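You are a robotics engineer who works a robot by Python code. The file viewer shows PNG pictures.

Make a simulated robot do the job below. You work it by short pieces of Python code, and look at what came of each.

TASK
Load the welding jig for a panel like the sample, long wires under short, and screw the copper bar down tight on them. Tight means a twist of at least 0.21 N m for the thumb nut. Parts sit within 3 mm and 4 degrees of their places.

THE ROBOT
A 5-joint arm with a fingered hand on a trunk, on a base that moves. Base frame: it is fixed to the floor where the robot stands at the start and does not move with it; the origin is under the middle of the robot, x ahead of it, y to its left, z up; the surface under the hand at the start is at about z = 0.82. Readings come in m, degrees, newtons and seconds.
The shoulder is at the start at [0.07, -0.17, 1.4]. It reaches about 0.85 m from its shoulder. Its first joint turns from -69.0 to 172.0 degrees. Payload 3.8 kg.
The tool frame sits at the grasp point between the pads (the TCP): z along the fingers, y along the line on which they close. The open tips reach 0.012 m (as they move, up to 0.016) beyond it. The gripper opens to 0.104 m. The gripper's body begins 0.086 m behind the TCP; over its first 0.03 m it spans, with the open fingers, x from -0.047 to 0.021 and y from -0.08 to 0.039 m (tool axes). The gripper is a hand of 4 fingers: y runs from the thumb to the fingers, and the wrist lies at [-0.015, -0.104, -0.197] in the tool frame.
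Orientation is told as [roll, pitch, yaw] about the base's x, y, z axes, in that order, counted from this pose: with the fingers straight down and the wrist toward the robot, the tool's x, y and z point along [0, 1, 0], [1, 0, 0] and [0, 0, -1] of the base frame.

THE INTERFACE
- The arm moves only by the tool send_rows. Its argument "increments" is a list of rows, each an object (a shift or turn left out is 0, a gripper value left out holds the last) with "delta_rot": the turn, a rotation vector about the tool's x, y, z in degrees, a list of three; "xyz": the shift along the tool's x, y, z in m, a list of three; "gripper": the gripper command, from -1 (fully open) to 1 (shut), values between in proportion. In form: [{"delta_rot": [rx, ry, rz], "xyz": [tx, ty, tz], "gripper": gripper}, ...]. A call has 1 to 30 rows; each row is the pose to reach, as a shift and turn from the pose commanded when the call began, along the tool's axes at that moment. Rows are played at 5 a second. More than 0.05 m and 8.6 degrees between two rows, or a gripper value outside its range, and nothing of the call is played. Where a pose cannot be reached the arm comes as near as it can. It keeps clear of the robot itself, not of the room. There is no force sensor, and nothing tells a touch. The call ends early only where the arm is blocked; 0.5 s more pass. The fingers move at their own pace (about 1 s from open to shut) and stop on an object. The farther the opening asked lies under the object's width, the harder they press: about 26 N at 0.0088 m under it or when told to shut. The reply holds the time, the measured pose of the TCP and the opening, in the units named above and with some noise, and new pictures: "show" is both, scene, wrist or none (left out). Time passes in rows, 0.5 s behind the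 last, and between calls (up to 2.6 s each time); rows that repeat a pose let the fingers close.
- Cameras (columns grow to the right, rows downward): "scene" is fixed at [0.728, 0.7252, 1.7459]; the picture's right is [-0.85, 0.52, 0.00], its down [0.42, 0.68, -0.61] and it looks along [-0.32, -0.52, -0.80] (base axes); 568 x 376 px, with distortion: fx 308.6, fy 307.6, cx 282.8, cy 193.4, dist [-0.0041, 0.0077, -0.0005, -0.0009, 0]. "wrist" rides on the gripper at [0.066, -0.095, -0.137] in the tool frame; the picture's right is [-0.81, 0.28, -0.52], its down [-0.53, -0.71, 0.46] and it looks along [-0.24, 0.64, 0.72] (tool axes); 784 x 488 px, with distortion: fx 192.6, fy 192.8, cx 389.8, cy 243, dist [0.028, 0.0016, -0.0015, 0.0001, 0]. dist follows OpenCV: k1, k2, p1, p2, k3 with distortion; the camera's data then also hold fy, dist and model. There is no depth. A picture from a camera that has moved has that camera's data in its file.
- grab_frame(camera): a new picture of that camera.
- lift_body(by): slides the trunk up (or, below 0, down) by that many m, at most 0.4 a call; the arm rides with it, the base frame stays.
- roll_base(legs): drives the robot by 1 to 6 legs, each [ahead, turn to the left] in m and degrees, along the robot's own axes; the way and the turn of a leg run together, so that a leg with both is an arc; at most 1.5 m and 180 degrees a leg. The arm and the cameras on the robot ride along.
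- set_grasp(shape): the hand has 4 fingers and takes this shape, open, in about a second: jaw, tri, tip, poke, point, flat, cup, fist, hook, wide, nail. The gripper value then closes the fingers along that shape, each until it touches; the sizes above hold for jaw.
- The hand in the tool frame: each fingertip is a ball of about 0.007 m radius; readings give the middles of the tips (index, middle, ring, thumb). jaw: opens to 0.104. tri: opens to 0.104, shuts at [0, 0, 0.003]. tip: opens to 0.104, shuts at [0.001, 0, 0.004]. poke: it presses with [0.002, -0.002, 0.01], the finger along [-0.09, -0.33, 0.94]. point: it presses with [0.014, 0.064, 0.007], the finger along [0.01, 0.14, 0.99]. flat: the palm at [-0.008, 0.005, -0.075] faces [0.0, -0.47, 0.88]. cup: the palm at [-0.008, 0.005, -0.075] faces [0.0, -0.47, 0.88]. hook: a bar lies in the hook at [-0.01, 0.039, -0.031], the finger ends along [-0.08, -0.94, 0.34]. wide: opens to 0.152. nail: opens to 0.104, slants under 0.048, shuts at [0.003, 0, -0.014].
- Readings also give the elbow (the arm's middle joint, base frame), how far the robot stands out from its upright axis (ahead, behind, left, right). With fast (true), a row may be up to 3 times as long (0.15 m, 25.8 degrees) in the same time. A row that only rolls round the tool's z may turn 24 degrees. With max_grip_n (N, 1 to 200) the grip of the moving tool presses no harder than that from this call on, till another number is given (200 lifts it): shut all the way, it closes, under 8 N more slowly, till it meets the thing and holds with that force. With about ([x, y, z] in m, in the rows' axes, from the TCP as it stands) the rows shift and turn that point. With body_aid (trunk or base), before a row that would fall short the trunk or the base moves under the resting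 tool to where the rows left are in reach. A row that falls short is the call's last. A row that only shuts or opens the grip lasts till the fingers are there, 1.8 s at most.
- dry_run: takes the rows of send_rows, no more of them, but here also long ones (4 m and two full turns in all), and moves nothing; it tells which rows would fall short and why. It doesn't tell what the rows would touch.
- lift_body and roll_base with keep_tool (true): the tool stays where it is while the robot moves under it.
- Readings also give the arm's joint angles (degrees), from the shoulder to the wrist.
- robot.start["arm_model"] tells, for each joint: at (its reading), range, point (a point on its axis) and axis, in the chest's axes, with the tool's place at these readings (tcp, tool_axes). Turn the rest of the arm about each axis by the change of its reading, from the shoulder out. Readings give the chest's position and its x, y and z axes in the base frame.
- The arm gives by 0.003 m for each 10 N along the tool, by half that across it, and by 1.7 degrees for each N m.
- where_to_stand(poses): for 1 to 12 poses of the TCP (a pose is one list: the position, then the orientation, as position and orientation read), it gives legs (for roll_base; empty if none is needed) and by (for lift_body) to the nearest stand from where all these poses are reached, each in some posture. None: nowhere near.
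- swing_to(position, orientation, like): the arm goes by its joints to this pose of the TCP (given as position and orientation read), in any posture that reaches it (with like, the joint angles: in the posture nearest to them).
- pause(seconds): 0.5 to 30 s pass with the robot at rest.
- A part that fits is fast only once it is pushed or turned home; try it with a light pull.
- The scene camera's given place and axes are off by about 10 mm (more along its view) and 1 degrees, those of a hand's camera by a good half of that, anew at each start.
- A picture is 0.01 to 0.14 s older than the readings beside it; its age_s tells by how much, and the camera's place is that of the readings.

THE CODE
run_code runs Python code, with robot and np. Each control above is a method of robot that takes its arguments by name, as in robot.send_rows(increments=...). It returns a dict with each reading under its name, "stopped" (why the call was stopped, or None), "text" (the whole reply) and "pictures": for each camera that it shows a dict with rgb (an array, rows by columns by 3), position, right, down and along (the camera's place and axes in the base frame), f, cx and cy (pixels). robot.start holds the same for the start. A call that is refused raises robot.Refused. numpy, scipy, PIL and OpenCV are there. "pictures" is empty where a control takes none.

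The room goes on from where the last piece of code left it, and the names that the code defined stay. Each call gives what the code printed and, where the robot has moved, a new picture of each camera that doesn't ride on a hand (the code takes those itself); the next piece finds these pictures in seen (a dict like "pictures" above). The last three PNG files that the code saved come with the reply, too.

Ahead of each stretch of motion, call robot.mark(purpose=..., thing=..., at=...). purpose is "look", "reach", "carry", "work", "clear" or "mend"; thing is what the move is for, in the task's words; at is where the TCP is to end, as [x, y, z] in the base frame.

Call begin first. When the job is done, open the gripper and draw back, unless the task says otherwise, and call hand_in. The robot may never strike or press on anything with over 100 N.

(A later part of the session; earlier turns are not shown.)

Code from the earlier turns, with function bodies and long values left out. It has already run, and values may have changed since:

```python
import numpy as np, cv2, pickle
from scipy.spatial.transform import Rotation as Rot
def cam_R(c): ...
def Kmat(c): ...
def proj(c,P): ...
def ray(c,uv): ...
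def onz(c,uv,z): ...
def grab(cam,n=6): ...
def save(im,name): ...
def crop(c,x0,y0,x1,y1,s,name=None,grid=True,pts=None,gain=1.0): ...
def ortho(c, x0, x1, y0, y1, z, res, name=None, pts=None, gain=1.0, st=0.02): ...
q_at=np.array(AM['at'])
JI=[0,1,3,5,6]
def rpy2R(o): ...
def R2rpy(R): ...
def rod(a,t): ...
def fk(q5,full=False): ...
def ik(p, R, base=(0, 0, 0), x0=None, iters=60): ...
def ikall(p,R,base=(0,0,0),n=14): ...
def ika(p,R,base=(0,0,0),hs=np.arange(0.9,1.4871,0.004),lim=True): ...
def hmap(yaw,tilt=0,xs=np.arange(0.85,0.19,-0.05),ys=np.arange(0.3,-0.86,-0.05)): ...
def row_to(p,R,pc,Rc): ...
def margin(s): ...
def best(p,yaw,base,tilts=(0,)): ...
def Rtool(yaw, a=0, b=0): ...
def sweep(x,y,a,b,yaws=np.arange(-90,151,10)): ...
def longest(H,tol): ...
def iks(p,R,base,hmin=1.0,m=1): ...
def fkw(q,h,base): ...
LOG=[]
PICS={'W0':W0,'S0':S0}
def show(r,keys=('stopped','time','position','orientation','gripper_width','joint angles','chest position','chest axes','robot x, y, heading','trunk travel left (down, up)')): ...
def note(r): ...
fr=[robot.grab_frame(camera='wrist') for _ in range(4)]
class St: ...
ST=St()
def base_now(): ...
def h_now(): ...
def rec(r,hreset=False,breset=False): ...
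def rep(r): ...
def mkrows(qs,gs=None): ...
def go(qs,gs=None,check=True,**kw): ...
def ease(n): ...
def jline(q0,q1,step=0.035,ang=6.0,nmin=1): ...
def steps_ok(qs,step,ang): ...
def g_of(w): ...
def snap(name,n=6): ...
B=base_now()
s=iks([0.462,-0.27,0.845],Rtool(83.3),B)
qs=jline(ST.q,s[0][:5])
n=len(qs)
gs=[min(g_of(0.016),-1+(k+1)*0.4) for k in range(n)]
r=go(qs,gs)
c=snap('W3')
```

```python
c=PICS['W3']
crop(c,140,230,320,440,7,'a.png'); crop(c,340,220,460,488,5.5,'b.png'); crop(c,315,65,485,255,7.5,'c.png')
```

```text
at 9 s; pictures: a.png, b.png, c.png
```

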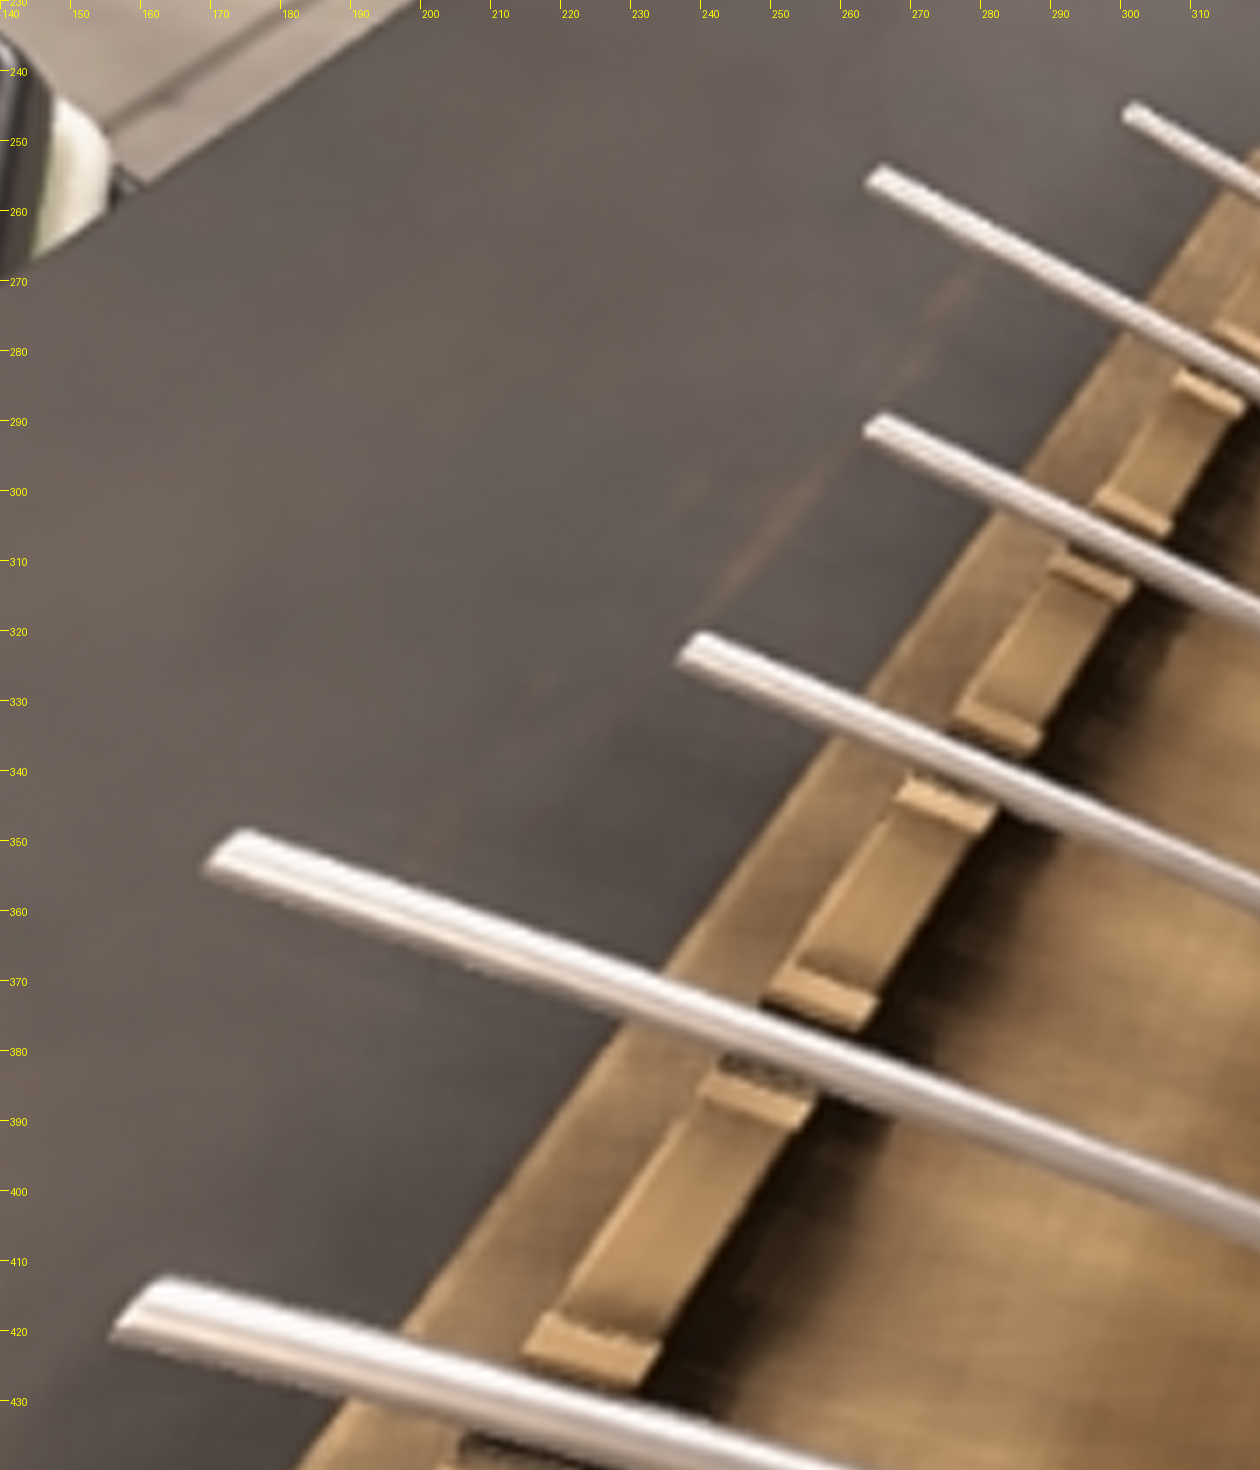

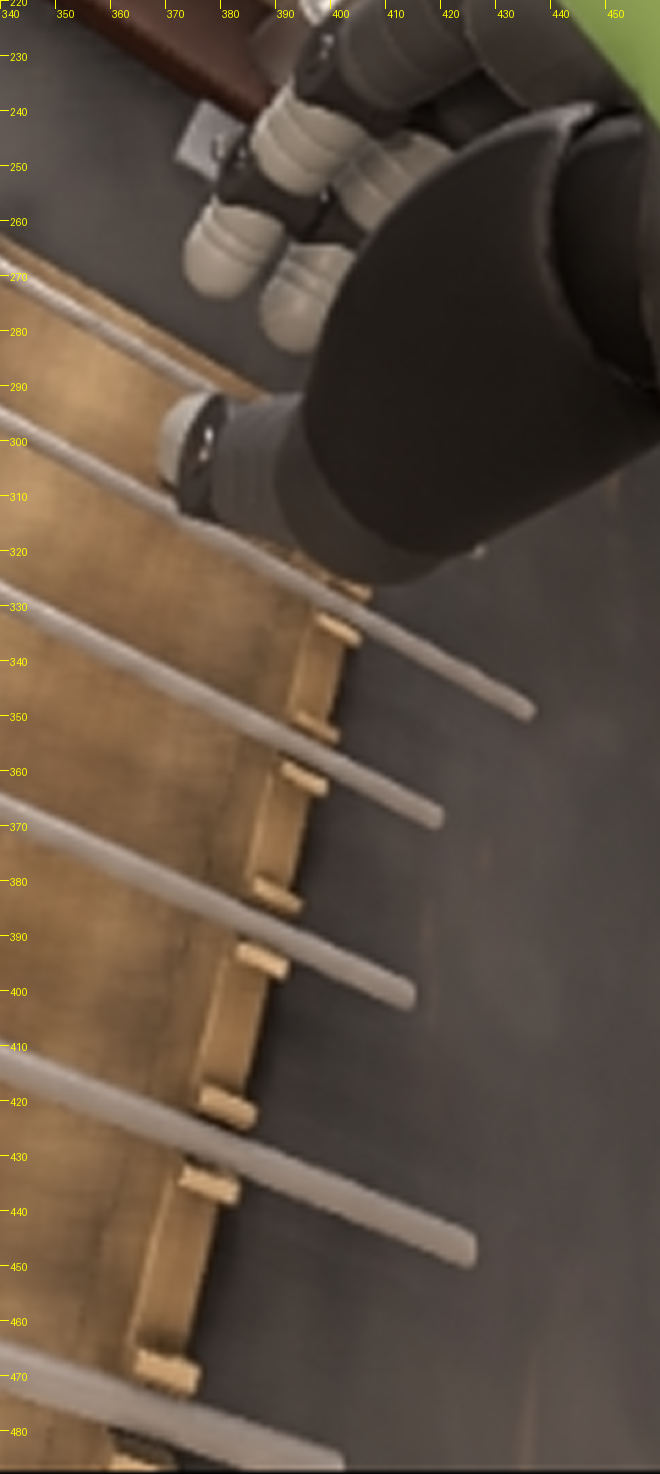

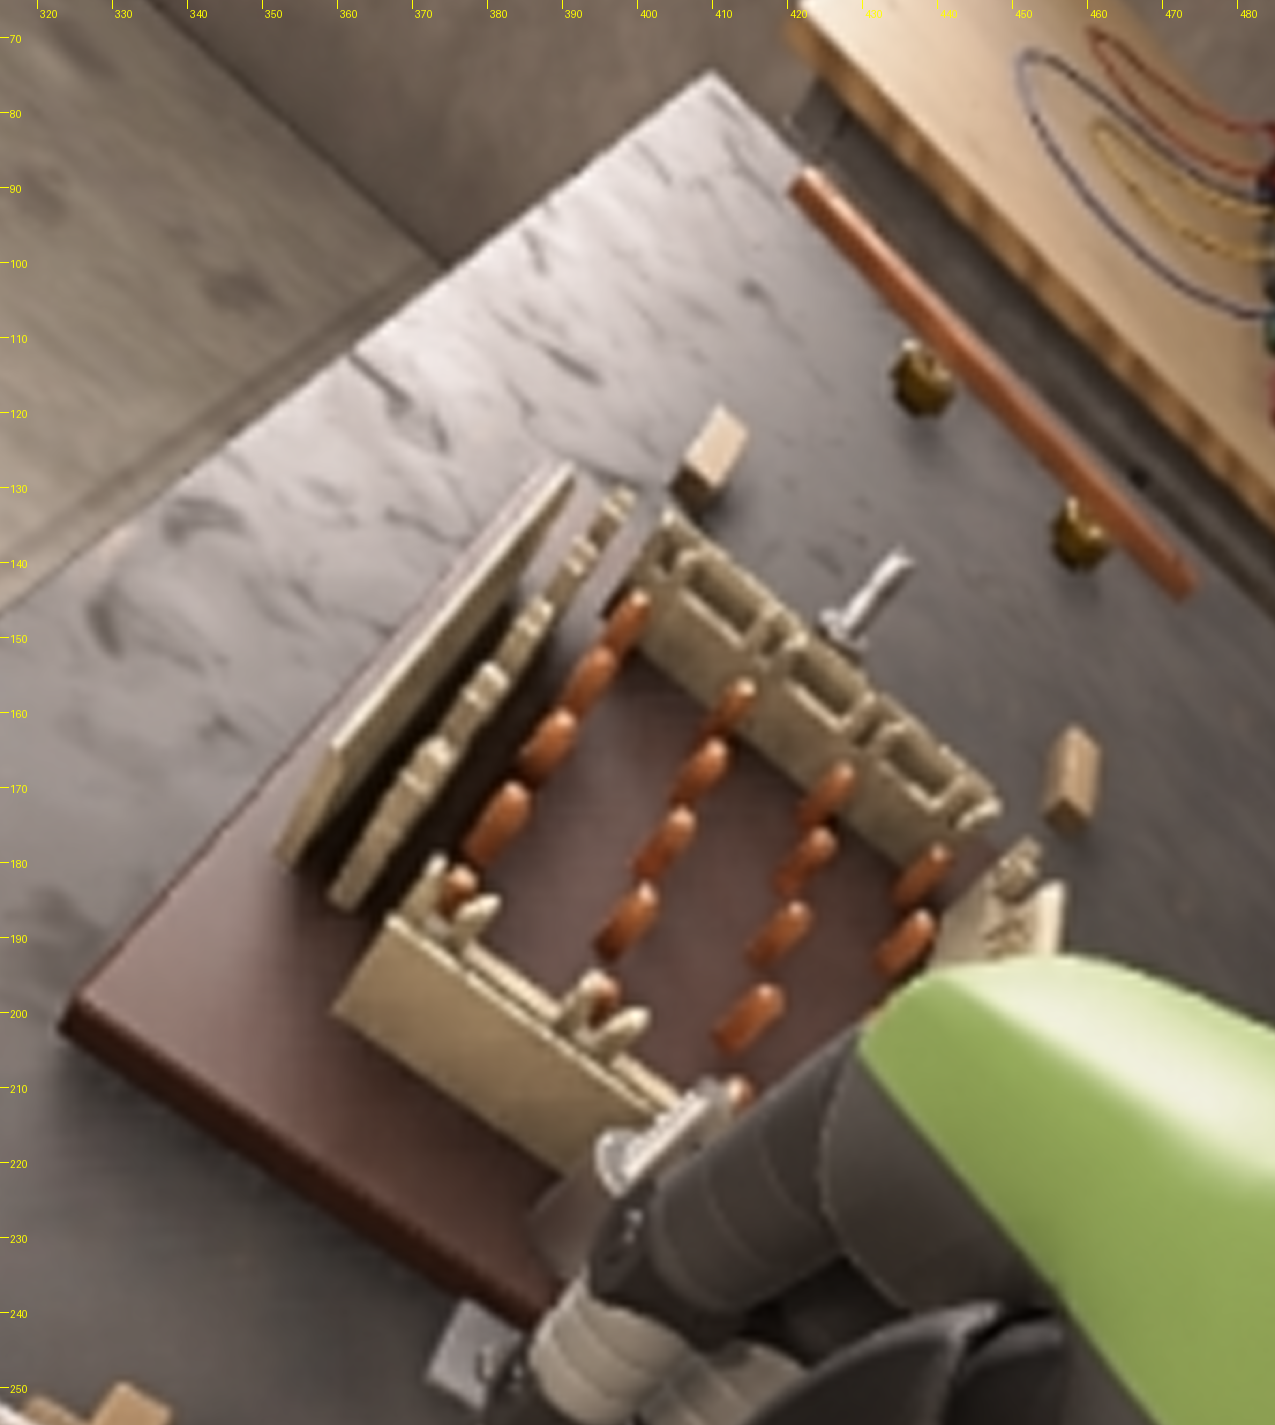

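```python
from scipy.optimize import least_squares
OBS=[]
def add(view,x0,y0,s,d,sig=0.5):
    for k,(X,Y) in d.items(): OBS.append((view,k,np.array([x0+X/s,y0+Y/s]),sig))
def pins(rows): return {('pin',i,j):p for j,row in rows.items() for i,p in enumerate(row) if p}
add('W3',140,230,7,{'w1n':(1127,110),'w2n':(874,174),'w3n':(873,422),'w4n':(686,647),'w5n':(222,851),'w6n':(133,1306)},0.4)
add('W3',340,220,5.5,{'w2f':(532,713),'w3f':(440,819),'w4f':(413,998),'w5f':(474,1253)},0.4)
add('W0',0,100,5,{'w1f':(779,139),'w2f':(932,184),'w3f':(950,262),'w4f':(1031,322),'w5f':(1161,357),'w6f':(1182,432),'w7f':(1297,458),'w8f':(1364,509),'w9f':(1386,583),'w4n':(131,608),'w5n':(123,752),'w6n':(433,767),'w7n':(437,908),'w8n':(581,982),'w9n':(818,977)},0.4)
add('W3',315,65,7.5,pins({4:[(638,598),(741,686),(842,770),(942,850)],3:[(603,658),(712,748),(820,837),(923,920)],2:[(563,720),(680,818),(795,910)],1:[(515,793),(643,895),(767,994)],0:[(460,878),(603,985),(737,1086)]}),0.7)
add('W3',315,65,7.5,{'tc':(712,70),('pl',-1,-1):(80,990),('st',1):(903,560),('st',-1):(708,1089)})
add('W2',155,190,6,pins({4:[(884,248),(999,305),(1106,357),(1206,405)],3:[(822,342),(948,400),(1065,451),(1171,502)],2:[(752,450),(888,506),(1015,558),(1131,608)],1:[(669,577),(820,631),(959,685),(1087,732)],0:[(572,727),(741,780),(893,828),(1033,876)]}),0.7)
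add('W2',155,190,6,{('pl',-1,-1):(28,1060),('pl',1,-1):(1073,1267),('pl',-1,1):(840,60),('pl',1,1):(1345,330),('st',-1):(697,1066),('co',-1):(691,1067),('st',1):(1147,160)})
add('W2',0,0,2,{'tc':(688,207)},0.7)
add('W1',0,120,5,pins({4:[None,(85,388),(438,412),(713,435)],3:[None,None,(393,557),(689,561)],2:[None,None,(340,718),(658,704)],1:[None,None,(272,902),(626,864)],0:[None,None,(186,1120),(581,1048)]}),1.0)
add('W1',0,120,5,{('pl',1,1):(1003,305),('pl',1,-1):(912,1338),('st',1):(224,93),('co',1):(312,190)})
add('W0',0,0,2,{('pl',1,-1):(229,182),'tc2':(497,913),'tc3':(825,390)},0.8)
add('S0',185,135,12,pins({4:[(881,550),(764,597),(643,640),(526,680)],3:[(839,464),(721,506),(604,552),(484,593)],2:[(793,378),(680,421),(564,461),(449,505)],1:[None,(636,338),(525,375),(410,413)],0:[(710,222),(601,265),(489,300),(381,345)]}),0.7)
add('S0',185,135,12,{('pl',1,1):(467,955),('pl',-1,1):(1124,710),('pl',-1,-1):(775,70),('pl',1,-1):(187,265),('st',-1):(476,85),('st',1):(756,675)},0.7)
add('S0',-0.5,-0.5,3,{'tc':(1114,957),'tc2':(683,233),'tc3':(283,339)},0.7)
# fingertip observations: (view, tip in tool frame, pixel)
FT=[('W3',np.array([0.0087,0.0160,0.003]),np.array([340+219/5.5,220+262/5.5])),('W3',np.array([-0.0086,0.0157,0.004]),np.array([340+301/5.5,220+315/5.5]))]
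CT=np.array([0.066,-0.095,-0.137]); RCT=Rot.from_rotvec([-33.34,48.28,142.51],degrees=True).as_matrix()
def toolpose(c):
    # mean of the TCP reading and the camera reading
    r=c['r']; R1=rpy2R(r['orientation']); R2=cam_R(c)@RCT.T
    R=Rot.from_matrix([R1,R2]).mean([2,1]).as_matrix()
    p=(2*np.array(r['position'])+(c['position']-R@CT))/3
    return p,R
PAR={'he_t':np.zeros(3),'he_r':np.zeros(3),'sc_t':np.zeros(3),'sc_r':np.zeros(3),'jig':np.array([0.485,-0.03,-6.7]),'pitch':np.array([0.037]),'zpin':np.array([0.85]),'pl':np.array([0.1,0.15,0.83]),'st':np.array([0.125,0.88,0.86]),'zw':np.array([0.84]),'zt':np.array([0.82])}
def camc(c,P=None,name=None):
    P=P or PAR; o=dict(c)
    if 'r' not in c:
        R=cam_R(c)@Rot.from_rotvec(P['sc_r'],degrees=True).as_matrix(); o['position']=c['position']+P['sc_t']
    else:
        if 'tp' not in c: c['tp']=toolpose(c)
        p,Rt=c['tp']
        if name and 'v_'+name in P:
            v=P['v_'+name]; p=p+v[:3]; Rt=Rot.from_rotvec(v[3:],degrees=True).as_matrix()@Rt
        R=Rt@RCT@Rot.from_rotvec(P['he_r'],degrees=True).as_matrix(); o['position']=p+Rt@(CT+P['he_t']); o['tool']=(p,Rt)
    o['right'],o['down'],o['along']=R.T
    return o
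def J2W(u,v,z,P=None):
    P=P or PAR; a=np.radians(P['jig'][2]); return np.array([P['jig'][0]+u*np.cos(a)-v*np.sin(a),P['jig'][1]+u*np.sin(a)+v*np.cos(a),z])
def W2J(p,P=None):
    P=P or PAR; a=np.radians(P['jig'][2]); d=np.array(p)[:2]-P['jig'][:2]; return np.array([d[0]*np.cos(a)+d[1]*np.sin(a),-d[0]*np.sin(a)+d[1]*np.cos(a),p[2]])
def point(k,P):
    if isinstance(k,tuple):
        if k[0]=='pin': return J2W((k[1]-1.5)*P['pitch'][0],(k[2]-2)*P['pitch'][0],P['zpin'][0],P)
        if k[0]=='pl': return J2W(k[1]*P['pl'][0],k[2]*P['pl'][1],P['pl'][2],P)
        if k[0]=='st': return J2W(0,k[1]*P['st'][0],P['st'][1],P)
        if k[0]=='co': return J2W(0,k[1]*P['st'][0],P['st'][2],P)
    if k[0]=='w': return np.r_[P[k],P['zw']]
    if k.startswith('tc'): return np.r_[P[k],P['zt']]
    return P[k]
def BA(verbose=True):
    for v,k,uv,s in OBS:
        if isinstance(k,str) and k not in PAR:
            p=onz(camc(PICS[v]),uv,0.83)[0]; PAR[k]=p[:2] if (k[0]=='w' or k.startswith('tc')) else p
        if v[0]=='W' and 'v_'+v not in PAR: PAR['v_'+v]=np.zeros(6)
    keys=list(PAR); sz=np.cumsum([0]+[len(PAR[k]) for k in keys])
    un=lambda x:{k:x[sz[i]:sz[i+1]] for i,k in enumerate(keys)}
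    views=sorted({o[0] for o in OBS}); byv={v:[o for o in OBS if o[0]==v] for v in views}
    def f(x):
        P=un(x); res=[]; C={v:camc(PICS[v],P,v) for v in views}
        for v in views:
            o=byv[v]; res.append(((proj(C[v],[point(a[1],P) for a in o])-[a[2] for a in o])/np.array([a[3] for a in o])[:,None]).ravel())
        for v,t,uv in FT:
            p,R=C[v]['tool']; res.append((proj(C[v],p+R@t)[0]-uv)/0.7)
        res+= [P['he_t']/0.005,P['he_r']/0.5,P['sc_t']/0.01,P['sc_r']/1.0]
        for k in keys:
            if k.startswith('v_'): res+=[P[k][:3]/0.0005,P[k][3:]/0.05]
        return np.concatenate(res)
    x0=np.concatenate([PAR[k] for k in keys]); r=least_squares(f,x0,x_scale='jac',loss='soft_l1',f_scale=2)
    sd=un(np.sqrt(np.diag(np.linalg.pinv(r.jac.T@r.jac)))); PAR.update(un(r.x))
    print('rms',np.sqrt(np.mean(r.fun**2)))
    if verbose:
        for k in keys:
            if k[0]!='w': print(k,PAR[k],'+-',sd[k])
        for v,k,uv,s in OBS:
            e=proj(camc(PICS[v],PAR,v),point(k,PAR))[0]-uv
            if np.linalg.norm(e)>2.2*s: print('  out',v,k,e)
BA()
for i in range(1,10):
    if 'w%dn'%i in PAR and 'w%df'%i in PAR:
        a,b=PAR['w%dn'%i],PAR['w%df'%i]; print(i,(a+b)/2,np.linalg.norm(b-a),np.degrees(np.arctan2(*(b-a)[::-1])))
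```

```text
rms 0.46301354123829785
he_t [-0.0061  0.01   -0.0112] +- [0.001  0.001  0.0016]
he_r [-0.0803  0.0212 -0.3356] +- [0.1054 0.1306 0.08  ]
sc_t [-0.0016  0.001  -0.0045] +- [0.0061 0.0042 0.0073]
sc_r [-1.1989 -0.9865  0.4183] +- [0.3098 0.2858 0.213 ]
jig [ 0.4975 -0.0158 -7.0473] +- [0.0009 0.0009 0.1141]
pitch [0.0382] +- [0.0001]
zpin [0.8522] +- [0.0019]
pl [0.1045 0.1497 0.8328] +- [0.0003 0.0004 0.002 ]
st [0.1306 0.8872 0.8617] +- [0.0004 0.0019 0.0019]
zw [0.8527] +- [0.0028]
zt [0.8222] +- [0.0028]
v_W3 [ 0.0003 -0.0003  0.0001 -0.0212 -0.0008 -0.0424] +- [0.0004 0.0005 0.0005 0.0489 0.0494 0.0482]
v_W0 [-0.0001  0.     -0.0003 -0.0128  0.0038  0.0273] +- [0.0005 0.0005 0.0005 0.0491 0.0484 0.048 ]
tc [0.4091 0.6526] +- [0.0021 0.0041]
v_W2 [-0.      0.0005  0.0003  0.0249  0.0098  0.0029] +- [0.0004 0.0005 0.0005 0.0496 0.0488 0.0457]
v_W1 [-0.0002 -0.0002 -0.     -0.0011  0.0011  0.0115] +- [0.0004 0.0005 0.0005 0.0482 0.0482 0.0462]
tc2 [ 0.2505 -0.6408] +- [0.0012 0.0013]
tc3 [ 0.8942 -0.7189] +- [0.0037 0.0031]
  out W3 ('pl', -1, -1) [-1.066   0.2915]
1 [ 0.4674 -0.2559] 0.17158072997159504 -7.323688891131869
2 [ 0.4644 -0.2815] 0.21021440419201065 -7.212092597730204
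3 [ 0.4611 -0.3079] 0.17167571293972045 -7.291334914896754
4 [ 0.4577 -0.335 ] 0.17173439825360007 -7.170269877722255
5 [ 0.4545 -0.3614] 0.20999663079584152 -7.196874894827764
6 [ 0.4514 -0.3876] 0.17174056141108798 -7.458530570398509
7 [ 0.448 -0.414] 0.21014042488486737 -7.075421697421663
8 [ 0.4445 -0.4414] 0.20993198034537283 -7.093505911888236
9 [ 0.4413 -0.4676] 0.17157758867734035 -6.8989664280419
at 9 s; pictures: none, as the robot has not moved
```

```python
B=base_now(); print(B)
RA=np.radians(-7.15); rex=np.array([np.cos(RA),np.sin(RA),0]); rey=np.array([-np.sin(RA),np.cos(RA),0])
def wire_c(i): return np.r_[(PAR['w%dn'%i]+PAR['w%df'%i])/2,PAR['zw']] if 'w%dn'%i in PAR else None
JY=PAR['jig'][2]; PT=PAR['pitch'][0]
for off in (-0.019,0.019):
    print('off',off)
    for i in (2,5,7,8): print(i,np.round(iks(wire_c(i)-off*rex,Rtool(82.85),B),3))
    for u in (-1.5,-.5,.5,1.5): print(u,np.round(iks(J2W(u*PT,off,0.856),Rtool(JY),B),3))
for i in (1,3,4,6,9): print(i,np.round(iks(wire_c(i),Rtool(82.85),B),3))
for v in range(-2,3): print(v,np.round(iks(J2W(0,v*PT,0.86),Rtool(JY+90),B),3))
c=camc(PICS['W2'],PAR,'W2'); p,R=c['tool']
tips=np.array([[0.006,0.059,0.003],[-0.011,0.059,0.004],[-0.028,0.06,0],[0,-0.059,0.002]])
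crop(c,335,215,435,385,8,'a.png',pts=proj(c,p+tips@R.T),gain=1.3)
c=camc(PICS['W3'],PAR,'W3'); p,R=c['tool']
crop(c,350,230,430,330,12,'b.png',pts=proj(c,p+np.array(c['r']['fingertips'])@R.T),gain=1.3)
```

```text
(np.float64(-0.18323333333333336), np.float64(-0.3286), np.float64(76.81886084104654))
off -0.019
2 [[-54.274  72.91   57.107  36.695  68.057   1.343]]
5 [[-54.779  65.973  47.807  46.172  61.104   1.359]]
7 [[-55.058  62.413  40.216  53.886  57.535   1.358]]
8 [[-55.187  60.849  35.747  58.415  55.967   1.353]]
-1.5 [[  7.425  36.777  74.727 -76.999  80.64    1.367]]
-0.5 [[ 12.361  36.998  60.831 -67.052  77.67    1.39 ]]
0.5 [[ 19.314  37.664  45.913 -57.666  73.403   1.4  ]]
1.5 [[ 28.488  39.234  30.36  -49.304  67.492   1.391]]
off 0.019
2 [[-54.514  69.541  64.46   29.42   64.679   1.371]]
5 [[-55.069  62.279  54.917  39.189  57.401   1.391]]
7 [[-55.383  58.556  47.412  46.849  53.667   1.393]]
8 [[-55.53   56.901  43.108  51.231  52.008   1.391]]
-1.5 [[ 14.618  37.168  77.015 -85.037  76.298   1.311]]
-0.5 [[ 18.45   37.56   63.988 -75.056  73.941   1.336]]
0.5 [[ 24.32   38.42   50.644 -66.339  70.229   1.346]]
1.5 [[ 32.119  40.094  37.648 -59.388  65.021   1.335]]
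1 [[-54.206  73.892  63.398  30.385  69.04    1.349]]
3 [[-54.578  68.651  58.042  35.86   63.788   1.366]]
4 [[-54.759  66.237  54.863  39.108  61.368   1.372]]
6 [[-55.075  62.208  47.851  46.258  57.329   1.377]]
9 [[-55.475  57.518  35.036  59.273  52.626   1.367]]
-2 [[-52.779  95.843  71.202  22.514  90.955   1.258]]
-1 [[-52.388 101.741  70.49   23.287  96.865   1.227]]
0 [[-51.967 107.812  68.506  25.378 102.95    1.191]]
1 [[-51.505 114.027  64.931  29.119 109.18    1.148]]
2 [[-50.974 120.487  59.009  35.284 115.657   1.094]]
at 9 s; pictures: a.png, b.png
```

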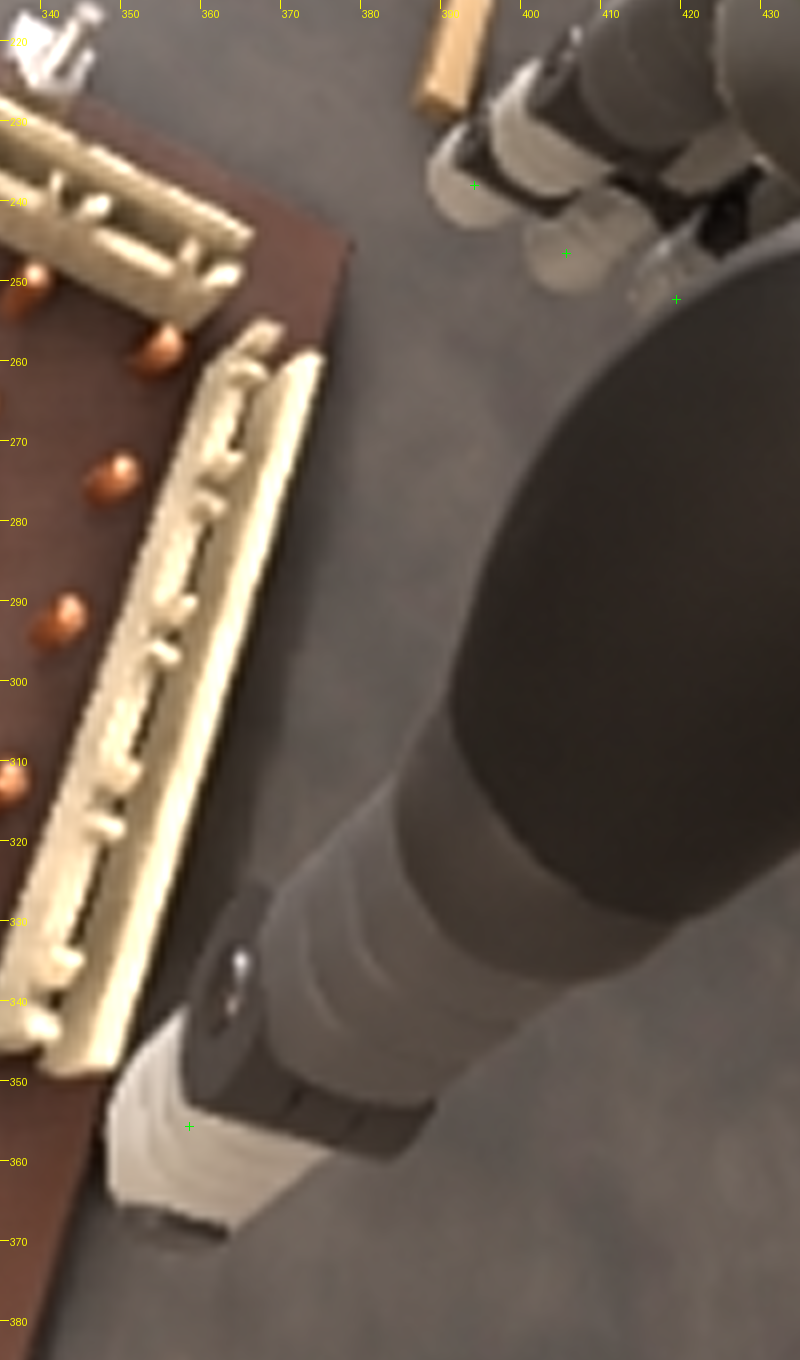

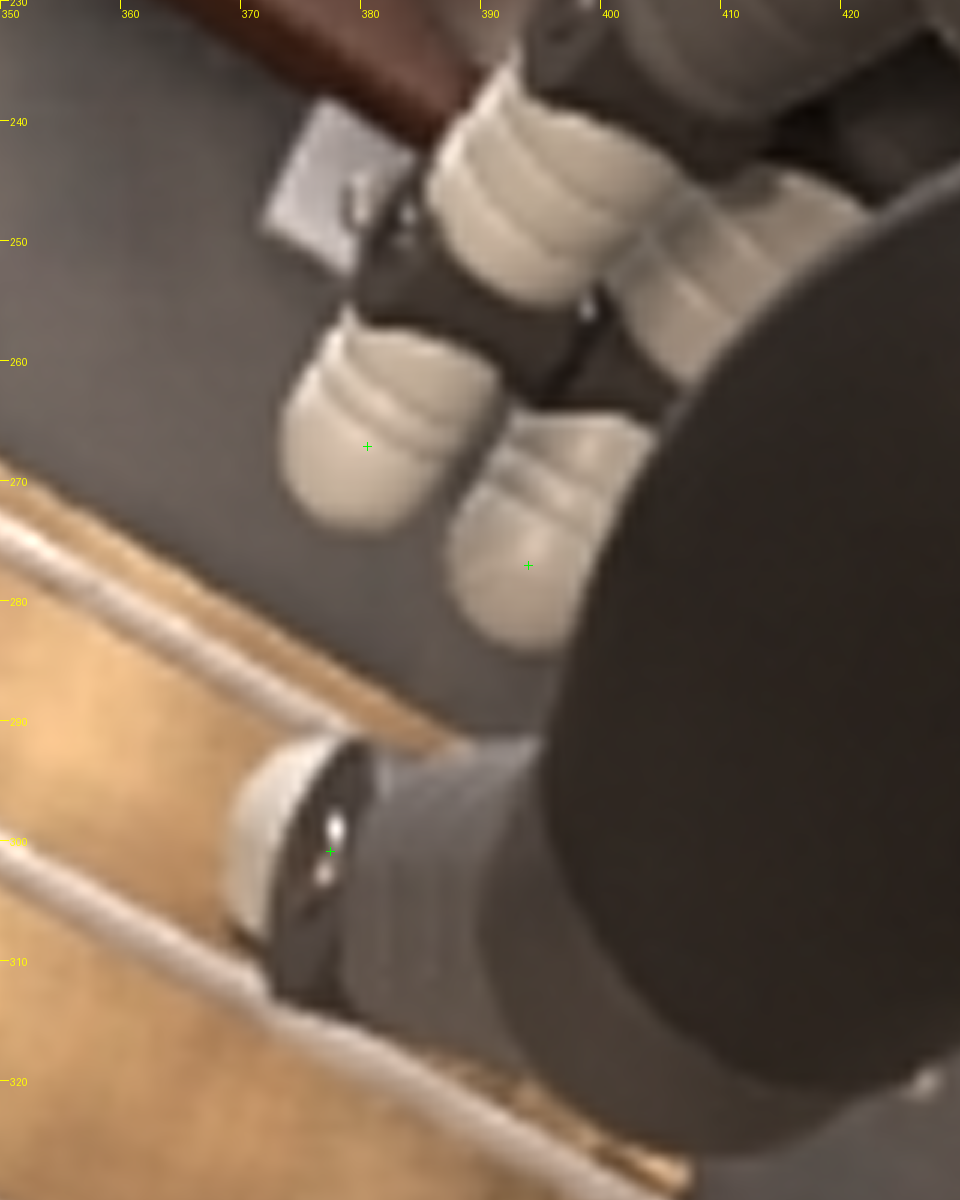

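```python
def lift(by):
    r=robot.lift_body(by=float(by)); rec(r,hreset=True); rep(r); return r
def lift_to(h): return lift(h-h_now())
def sol(p,R,near=None):
    S=iks(p,R,base_now())
    if near is None: near=ST.q
    return min(S,key=lambda s:np.abs(s[:5]-near[:5]).sum())
OFF=-0.019
pg=wire_c(2)-OFF*rex+[0,0,0.0025]; s=sol(pg,Rtool(82.85)); print(pg,s)
robot.mark(purpose='reach',thing='long wire',at=pg.tolist())
qs=jline(ST.q,s[:5],nmin=3); r=go(qs,[g_of(0.0105)]*len(qs)); print(r['fingertips'])
r=lift_to(s[5])
c=snap('W4'); cc=camc(c); p,R=cc['tool']
ends=[np.r_[PAR['w%d%s'%(i,e)],PAR['zw']] for i in range(1,7) for e in 'nf']
crop(cc,140,150,480,488,4,'a.png',pts=proj(cc,ends))
crop(cc,340,240,420,330,12,'b.png',pts=proj(cc,p+np.array(r['fingertips'])@R.T),gain=1.3)
```

```text
[ 0.4833 -0.2839  0.8552] [-54.2743  72.9104  57.1066  36.6958  68.0569   1.3454]
t 9.9 stop None pos [0.4841, -0.2851, 0.91] ori [0.2, 0.1, 82.8] w 0.0107 h 1.4013
   meas-cmd mm [ 0.8 -1.3 -0.9] deg [-0.07  0.21 -0.05] dq [-0.03 -0.01 -0.11  0.1   0.14]
[[0.0082, 0.0126, 0.0035], [-0.0088, 0.0106, 0.0032], [-0.0256, -0.0075, -0.0567], [0.0007, -0.0125, 0.0021]]
t 11.0 stop None pos [0.4855, -0.2848, 0.8532] ori [0.2, 0.1, 82.8] w 0.0107 h 1.3445
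   meas-cmd mm [ 2.2 -1.1 -1.1] deg [-0.07  0.21 -0.05] dq [-0.03 -0.01 -0.21  0.1   0.14]
at 11 s; pictures: scene, a.png, b.png
```

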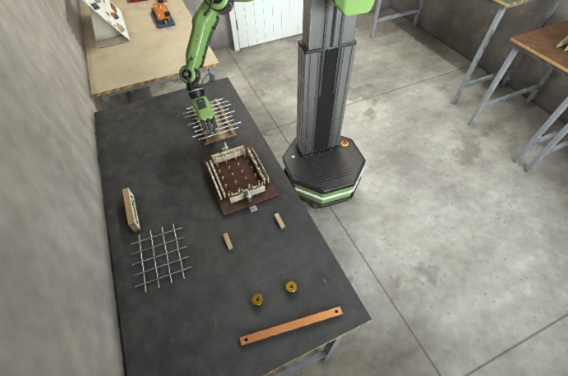

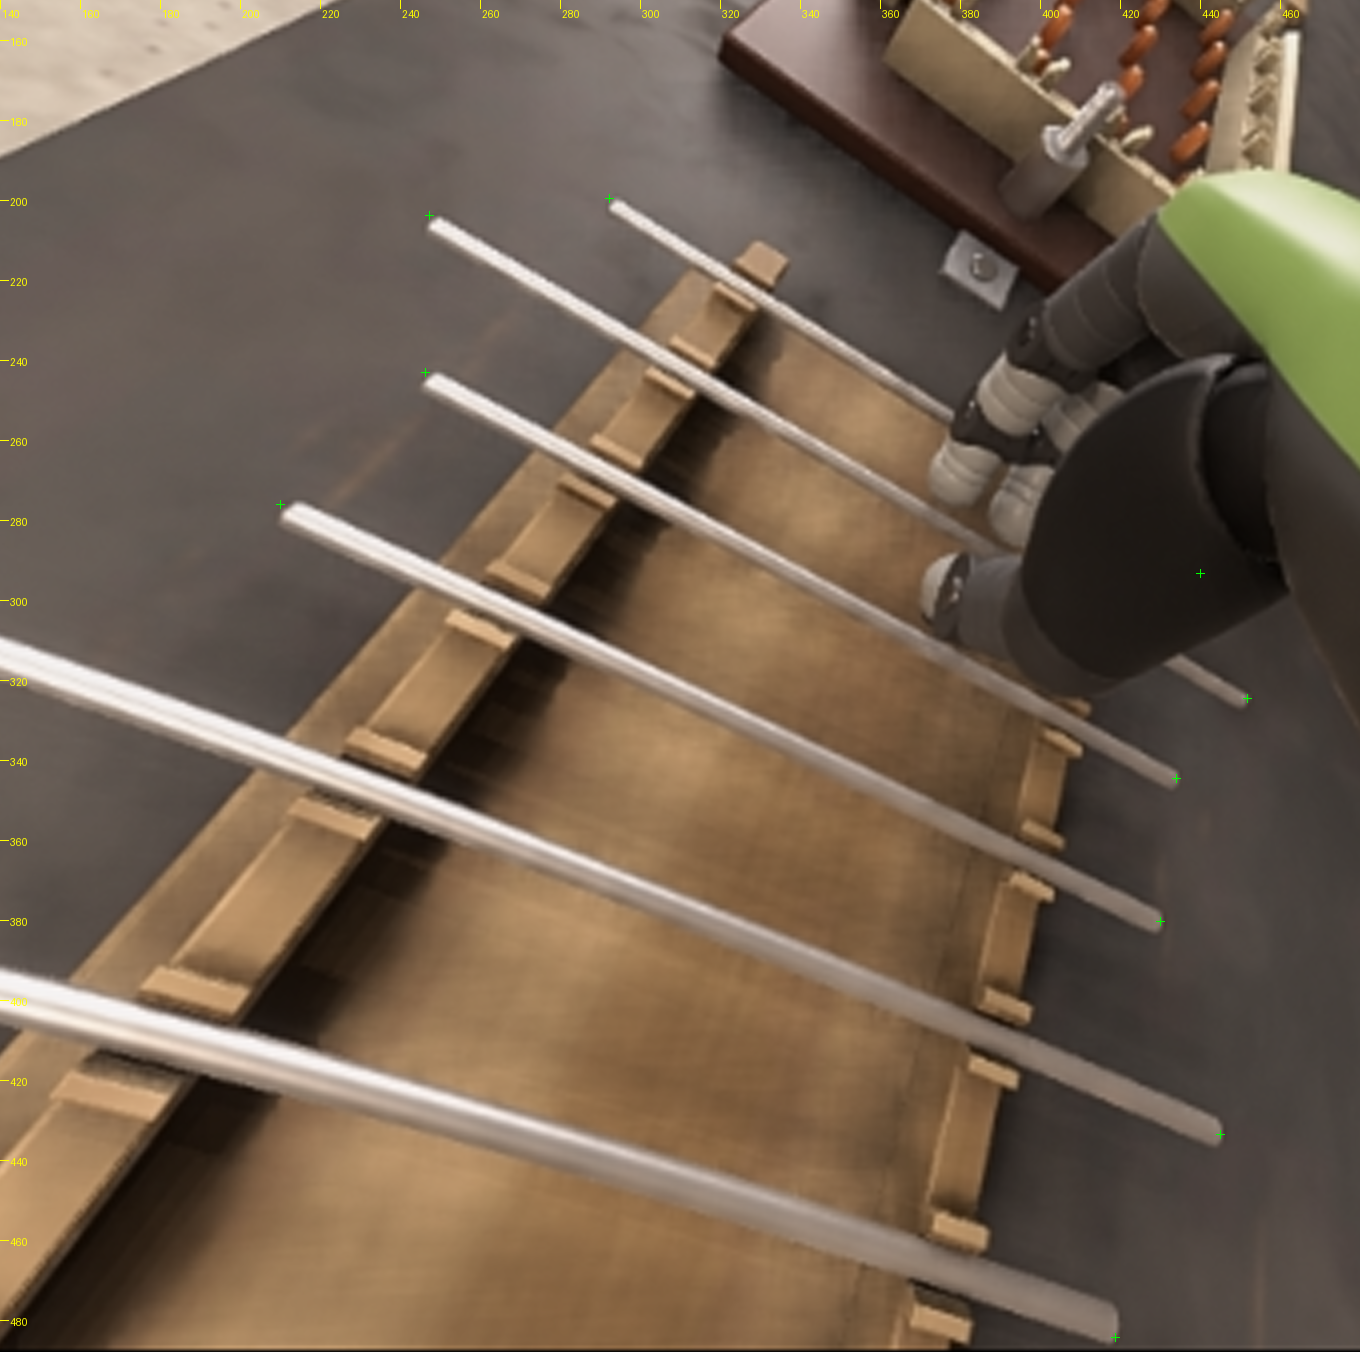

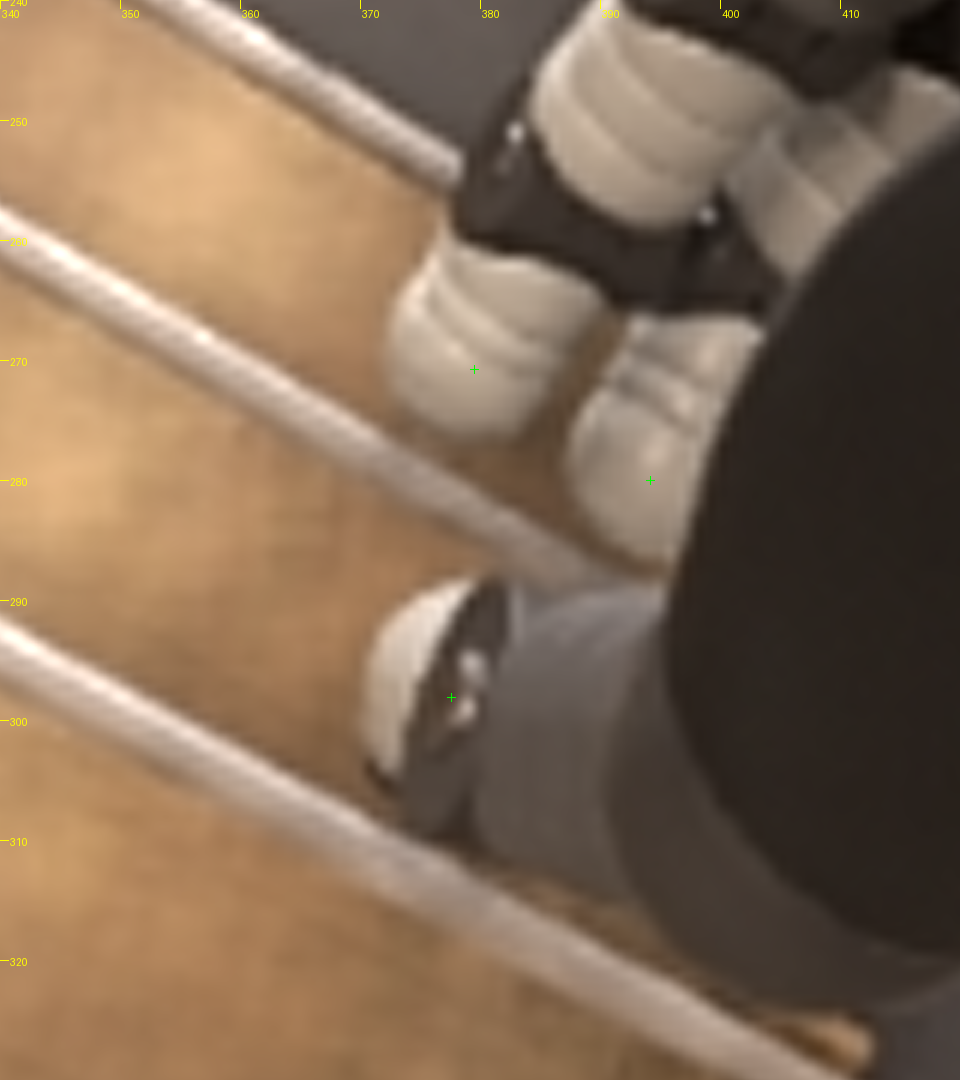

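```python
add('W4',140,150,4,{'w1n':(613,204),'w2n':(434,222),'w3n':(430,380),'w4n':(288,511),'w2f':(1245,703),'w3f':(1176,781),'w4f':(1160,922),'w5f':(1219,1133),'w6f':(1116,1324),('pl',-1,-1):(727,38),('st',-1):(1110,92),('co',-1):(1064,143)},0.5)
FT+=[('W4',np.array([0.0085,0.0126,0.0033]),np.array([340+474/12,240+358/12])),('W4',np.array([-0.0087,0.0120,0.0036]),np.array([340+652/12,240+476/12])),('W2',np.array([0.006,0.0587,0.003]),np.array([335+474/8,215+181/8]))]
BA()
cc=camc(PICS['W4'],PAR,'W4'); p,R=cc['tool']
for e in 'nf': print(R.T@(np.r_[PAR['w2'+e],PAR['zw']]-p))
```

```text
rms 0.49747574437013087
he_t [-0.0066  0.0104 -0.0097] +- [0.0008 0.0008 0.0011]
he_r [-0.0512  0.0411 -0.3333] +- [0.1003 0.1194 0.0695]
sc_t [-0.0013  0.0024 -0.0054] +- [0.0061 0.0041 0.0074]
sc_r [-1.2089 -1.0198  0.4249] +- [0.3115 0.2859 0.211 ]
jig [ 0.4983 -0.0153 -7.0374] +- [0.0007 0.0008 0.108 ]
pitch [0.0382] +- [0.0001]
zpin [0.8504] +- [0.0014]
pl [0.1045 0.1499 0.8306] +- [0.0003 0.0004 0.0014]
st [0.1307 0.8853 0.8603] +- [0.0004 0.0014 0.0014]
zw [0.8497] +- [0.0019]
zt [0.8205] +- [0.0023]
v_W3 [ 0.0006 -0.0004 -0.0003 -0.0244 -0.002  -0.0325] +- [0.0003 0.0004 0.0004 0.0478 0.049  0.0422]
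v_W0 [-0.0001 -0.     -0.0003 -0.0163  0.0018  0.031 ] +- [0.0005 0.0005 0.0005 0.0491 0.0481 0.0478]
tc [0.4098 0.6538] +- [0.002  0.0039]
v_W2 [0.0001 0.0004 0.0001 0.0202 0.0037 0.0047] +- [0.0004 0.0004 0.0005 0.0487 0.0484 0.0456]
v_W1 [-0.0001 -0.     -0.      0.0049  0.0019  0.005 ] +- [0.0004 0.0005 0.0005 0.048  0.048  0.0455]
tc2 [ 0.2511 -0.6413] +- [0.0011 0.0012]
tc3 [ 0.8956 -0.7195] +- [0.0036 0.0031]
v_W4 [-0.0004 -0.      0.0006  0.0011  0.0068 -0.0054] +- [0.0004 0.0004 0.0004 0.0488 0.0493 0.0451]
  out W3 ('pl', -1, -1) [-1.1038  0.5047]
  out W0 ('pl', 1, -1) [-1.8325  0.1981]
[0.125  0.0015 0.0043]
[-0.0863  0.0014  0.0037]
at 11 s; pictures: none, as the robot has not moved
```

```python
def grip(g,**kw):
    r=robot.send_rows(increments=[{'gripper':float(g)}],**kw); rec(r); rep(r); print('   tips',r['fingertips']); return r
r=grip(1,max_grip_n=7)
c=snap('W5'); cc=camc(c); crop(cc,230,180,470,350,5,'a.png')
print(sol(J2W(1.5*PT,OFF,0.856),Rtool(JY)))
```

```text
t 12.1 stop None pos [0.4835, -0.2829, 0.8553] ori [0.2, 0.1, 82.8] w 0.0 h 1.3441
   meas-cmd mm [0.5 0.6 1.2] deg [-0.07  0.21 -0.05] dq [-0.03  0.09 -0.11  0.1   0.14]
   tips [[0.0086, 0.0049, 0.0051], [-0.0086, 0.0066, 0.0034], [-0.0252, -0.0068, -0.0583], [0.0006, -0.0059, 0.0014]]
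[ 28.797   39.303   29.9929 -49.1781  67.2869   1.3897]
at 12 s; pictures: scene, a.png
```

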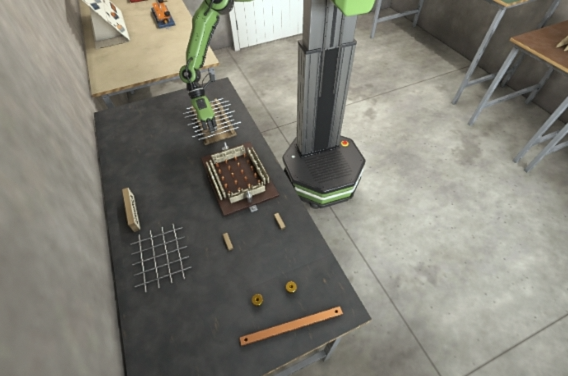

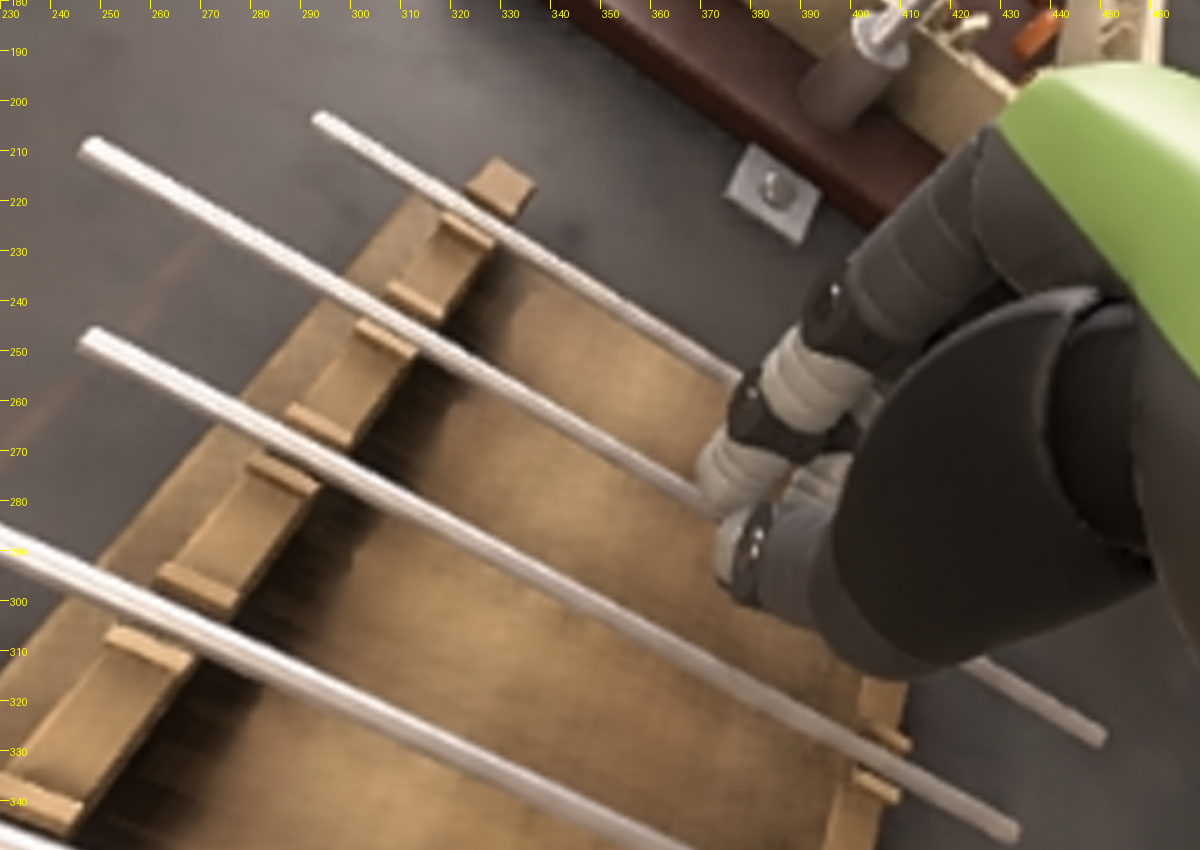

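```python
a=PICS['W4']['rgb'].mean(2); b=PICS['W5']['rgb'].mean(2)
def shift(a,b,u,v,h=10):
    A=a[v-h:v+h,u-h:u+h].astype(np.float32); W=np.array([[1,0,u-h],[0,1,v-h]],np.float32)
    try:
        cc_,W=cv2.findTransformECC(A,b.astype(np.float32),W,cv2.MOTION_TRANSLATION,(3,100,1e-5),None,1); return np.round([W[0,2]-(u-h),W[1,2]-(v-h),cc_],2)
    except Exception as e: return None
for nm,u,v in [('plate corner',322,160),('stud',412,180),('tab',385,217),('rack corner',330,215),('rack lip near',228,354),('rack lip far',388,418),('w1n',293,201),('w2n',248,205),('w3n',247,245),('w4n',212,278),('w2f',451,326),('w3f',434,345),('w4f',430,380),('far table',470,110)]:
    print(nm,shift(a,b,u,v))
cc=camc(PICS['W5']); p,R=cc['tool']
pts=[[x,0,z] for x in (0.02,0.03,0.04) for z in (0,0.005,0.01,0.015)]
crop(cc,340,240,420,330,12,'b.png',pts=proj(cc,p+np.r_[np.array(LOG[-1]['fingertips']),pts]@R.T),gain=1.3)
```

```text
plate corner [-0.11  1.45  1.  ]
stud [-0.28  1.4   0.95]
tab [-0.23  1.25  0.99]
rack corner None
rack lip near [-0.38  2.41  0.99]
rack lip far [-0.65  1.82  0.99]
w1n [-0.01  2.05  0.99]
w2n [ 3.07 -7.7   0.35]
w3n [-0.1   2.18  1.  ]
w4n [0.08 2.48 1.  ]
w2f [-0.58  2.29  0.98]
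w3f [-0.5   1.64  0.99]
w4f [-0.68  1.59  0.99]
far table [-0.15  0.64  0.98]
at 12 s; pictures: b.png
```

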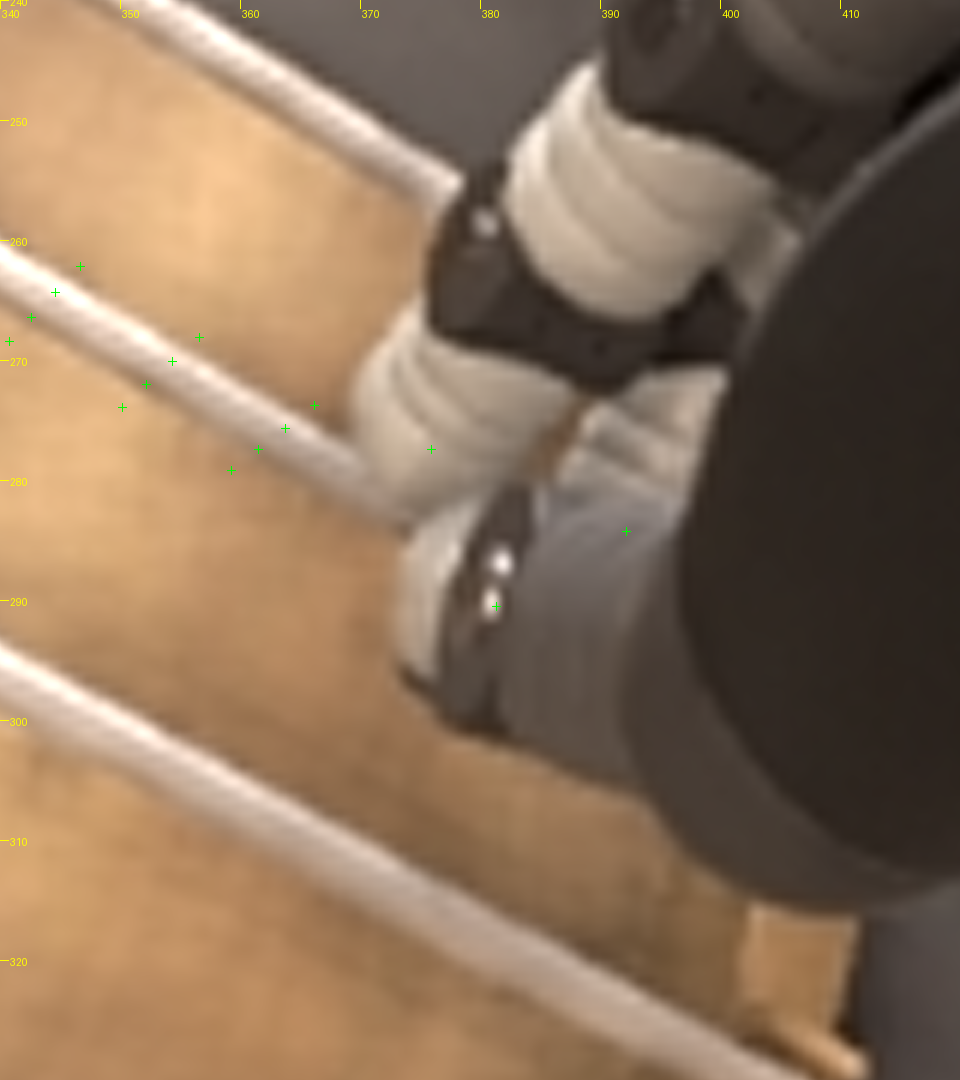

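```python
robot.mark(purpose='mend',thing='long wire',at=(pg-[0,0,0.006]).tolist())
r=grip(g_of(0.0105)); c=snap('W6')
a=PICS['W4']['rgb'].mean(2); b=c['rgb'].mean(2)
for nm,u,v in [('plate corner',322,160),('tab',385,217),('rack lip near',228,354),('rack lip far',388,418),('w1n',293,201),('w2n',248,205),('w3n',247,245),('w2f',451,326),('w3f',434,345),('far table',470,110)]:
    print(nm,shift(a,b,u,v))
r=lift(-0.0055); c=snap('W7'); cc=camc(c); p,R=cc['tool']
pts=[[x,0,z] for x in (0.02,0.03,0.04) for z in (0,0.005,0.01,0.015)]
crop(cc,340,240,420,330,12,'b.png',pts=proj(cc,p+np.r_[np.array(LOG[-1]['fingertips']),pts]@R.T),gain=1.3)
```

```text
t 13.6 stop None pos [0.4837, -0.2853, 0.8534] ori [0.2, 0.1, 82.8] w 0.0123 h 1.3443
   meas-cmd mm [ 0.7 -1.8 -0.7] deg [-0.07  0.21 -0.05] dq [-0.03 -0.01 -0.11  0.    0.04]
   tips [[0.0089, 0.0134, 0.0048], [-0.0086, 0.0115, 0.003], [-0.0252, -0.0064, -0.0561], [0.0002, -0.0123, 0.0014]]
plate corner [0.64 0.29 1.  ]
tab [0.45 0.17 0.99]
rack lip near [ 2.01 -0.53  0.99]
rack lip far [ 0.7  -0.9   0.99]
w1n [1.09 0.35 0.99]
w2n [0.63 0.98 1.  ]
w3n [1.57 0.18 1.  ]
w2f [0.38 0.58 0.99]
w3f [ 0.54 -0.3   0.99]
far table [ 0.07 -0.03  0.99]
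t 14.4 stop None pos [0.4839, -0.2841, 0.85] ori [0.0, -0.1, 82.8] w 0.0096 h 1.3384
   meas-cmd mm [ 1.  -0.4  1.8] deg [ 0.1  -0.01 -0.05] dq [ 0.07 -0.01 -0.31  0.2   0.04]
at 15 s; pictures: scene, b.png
```

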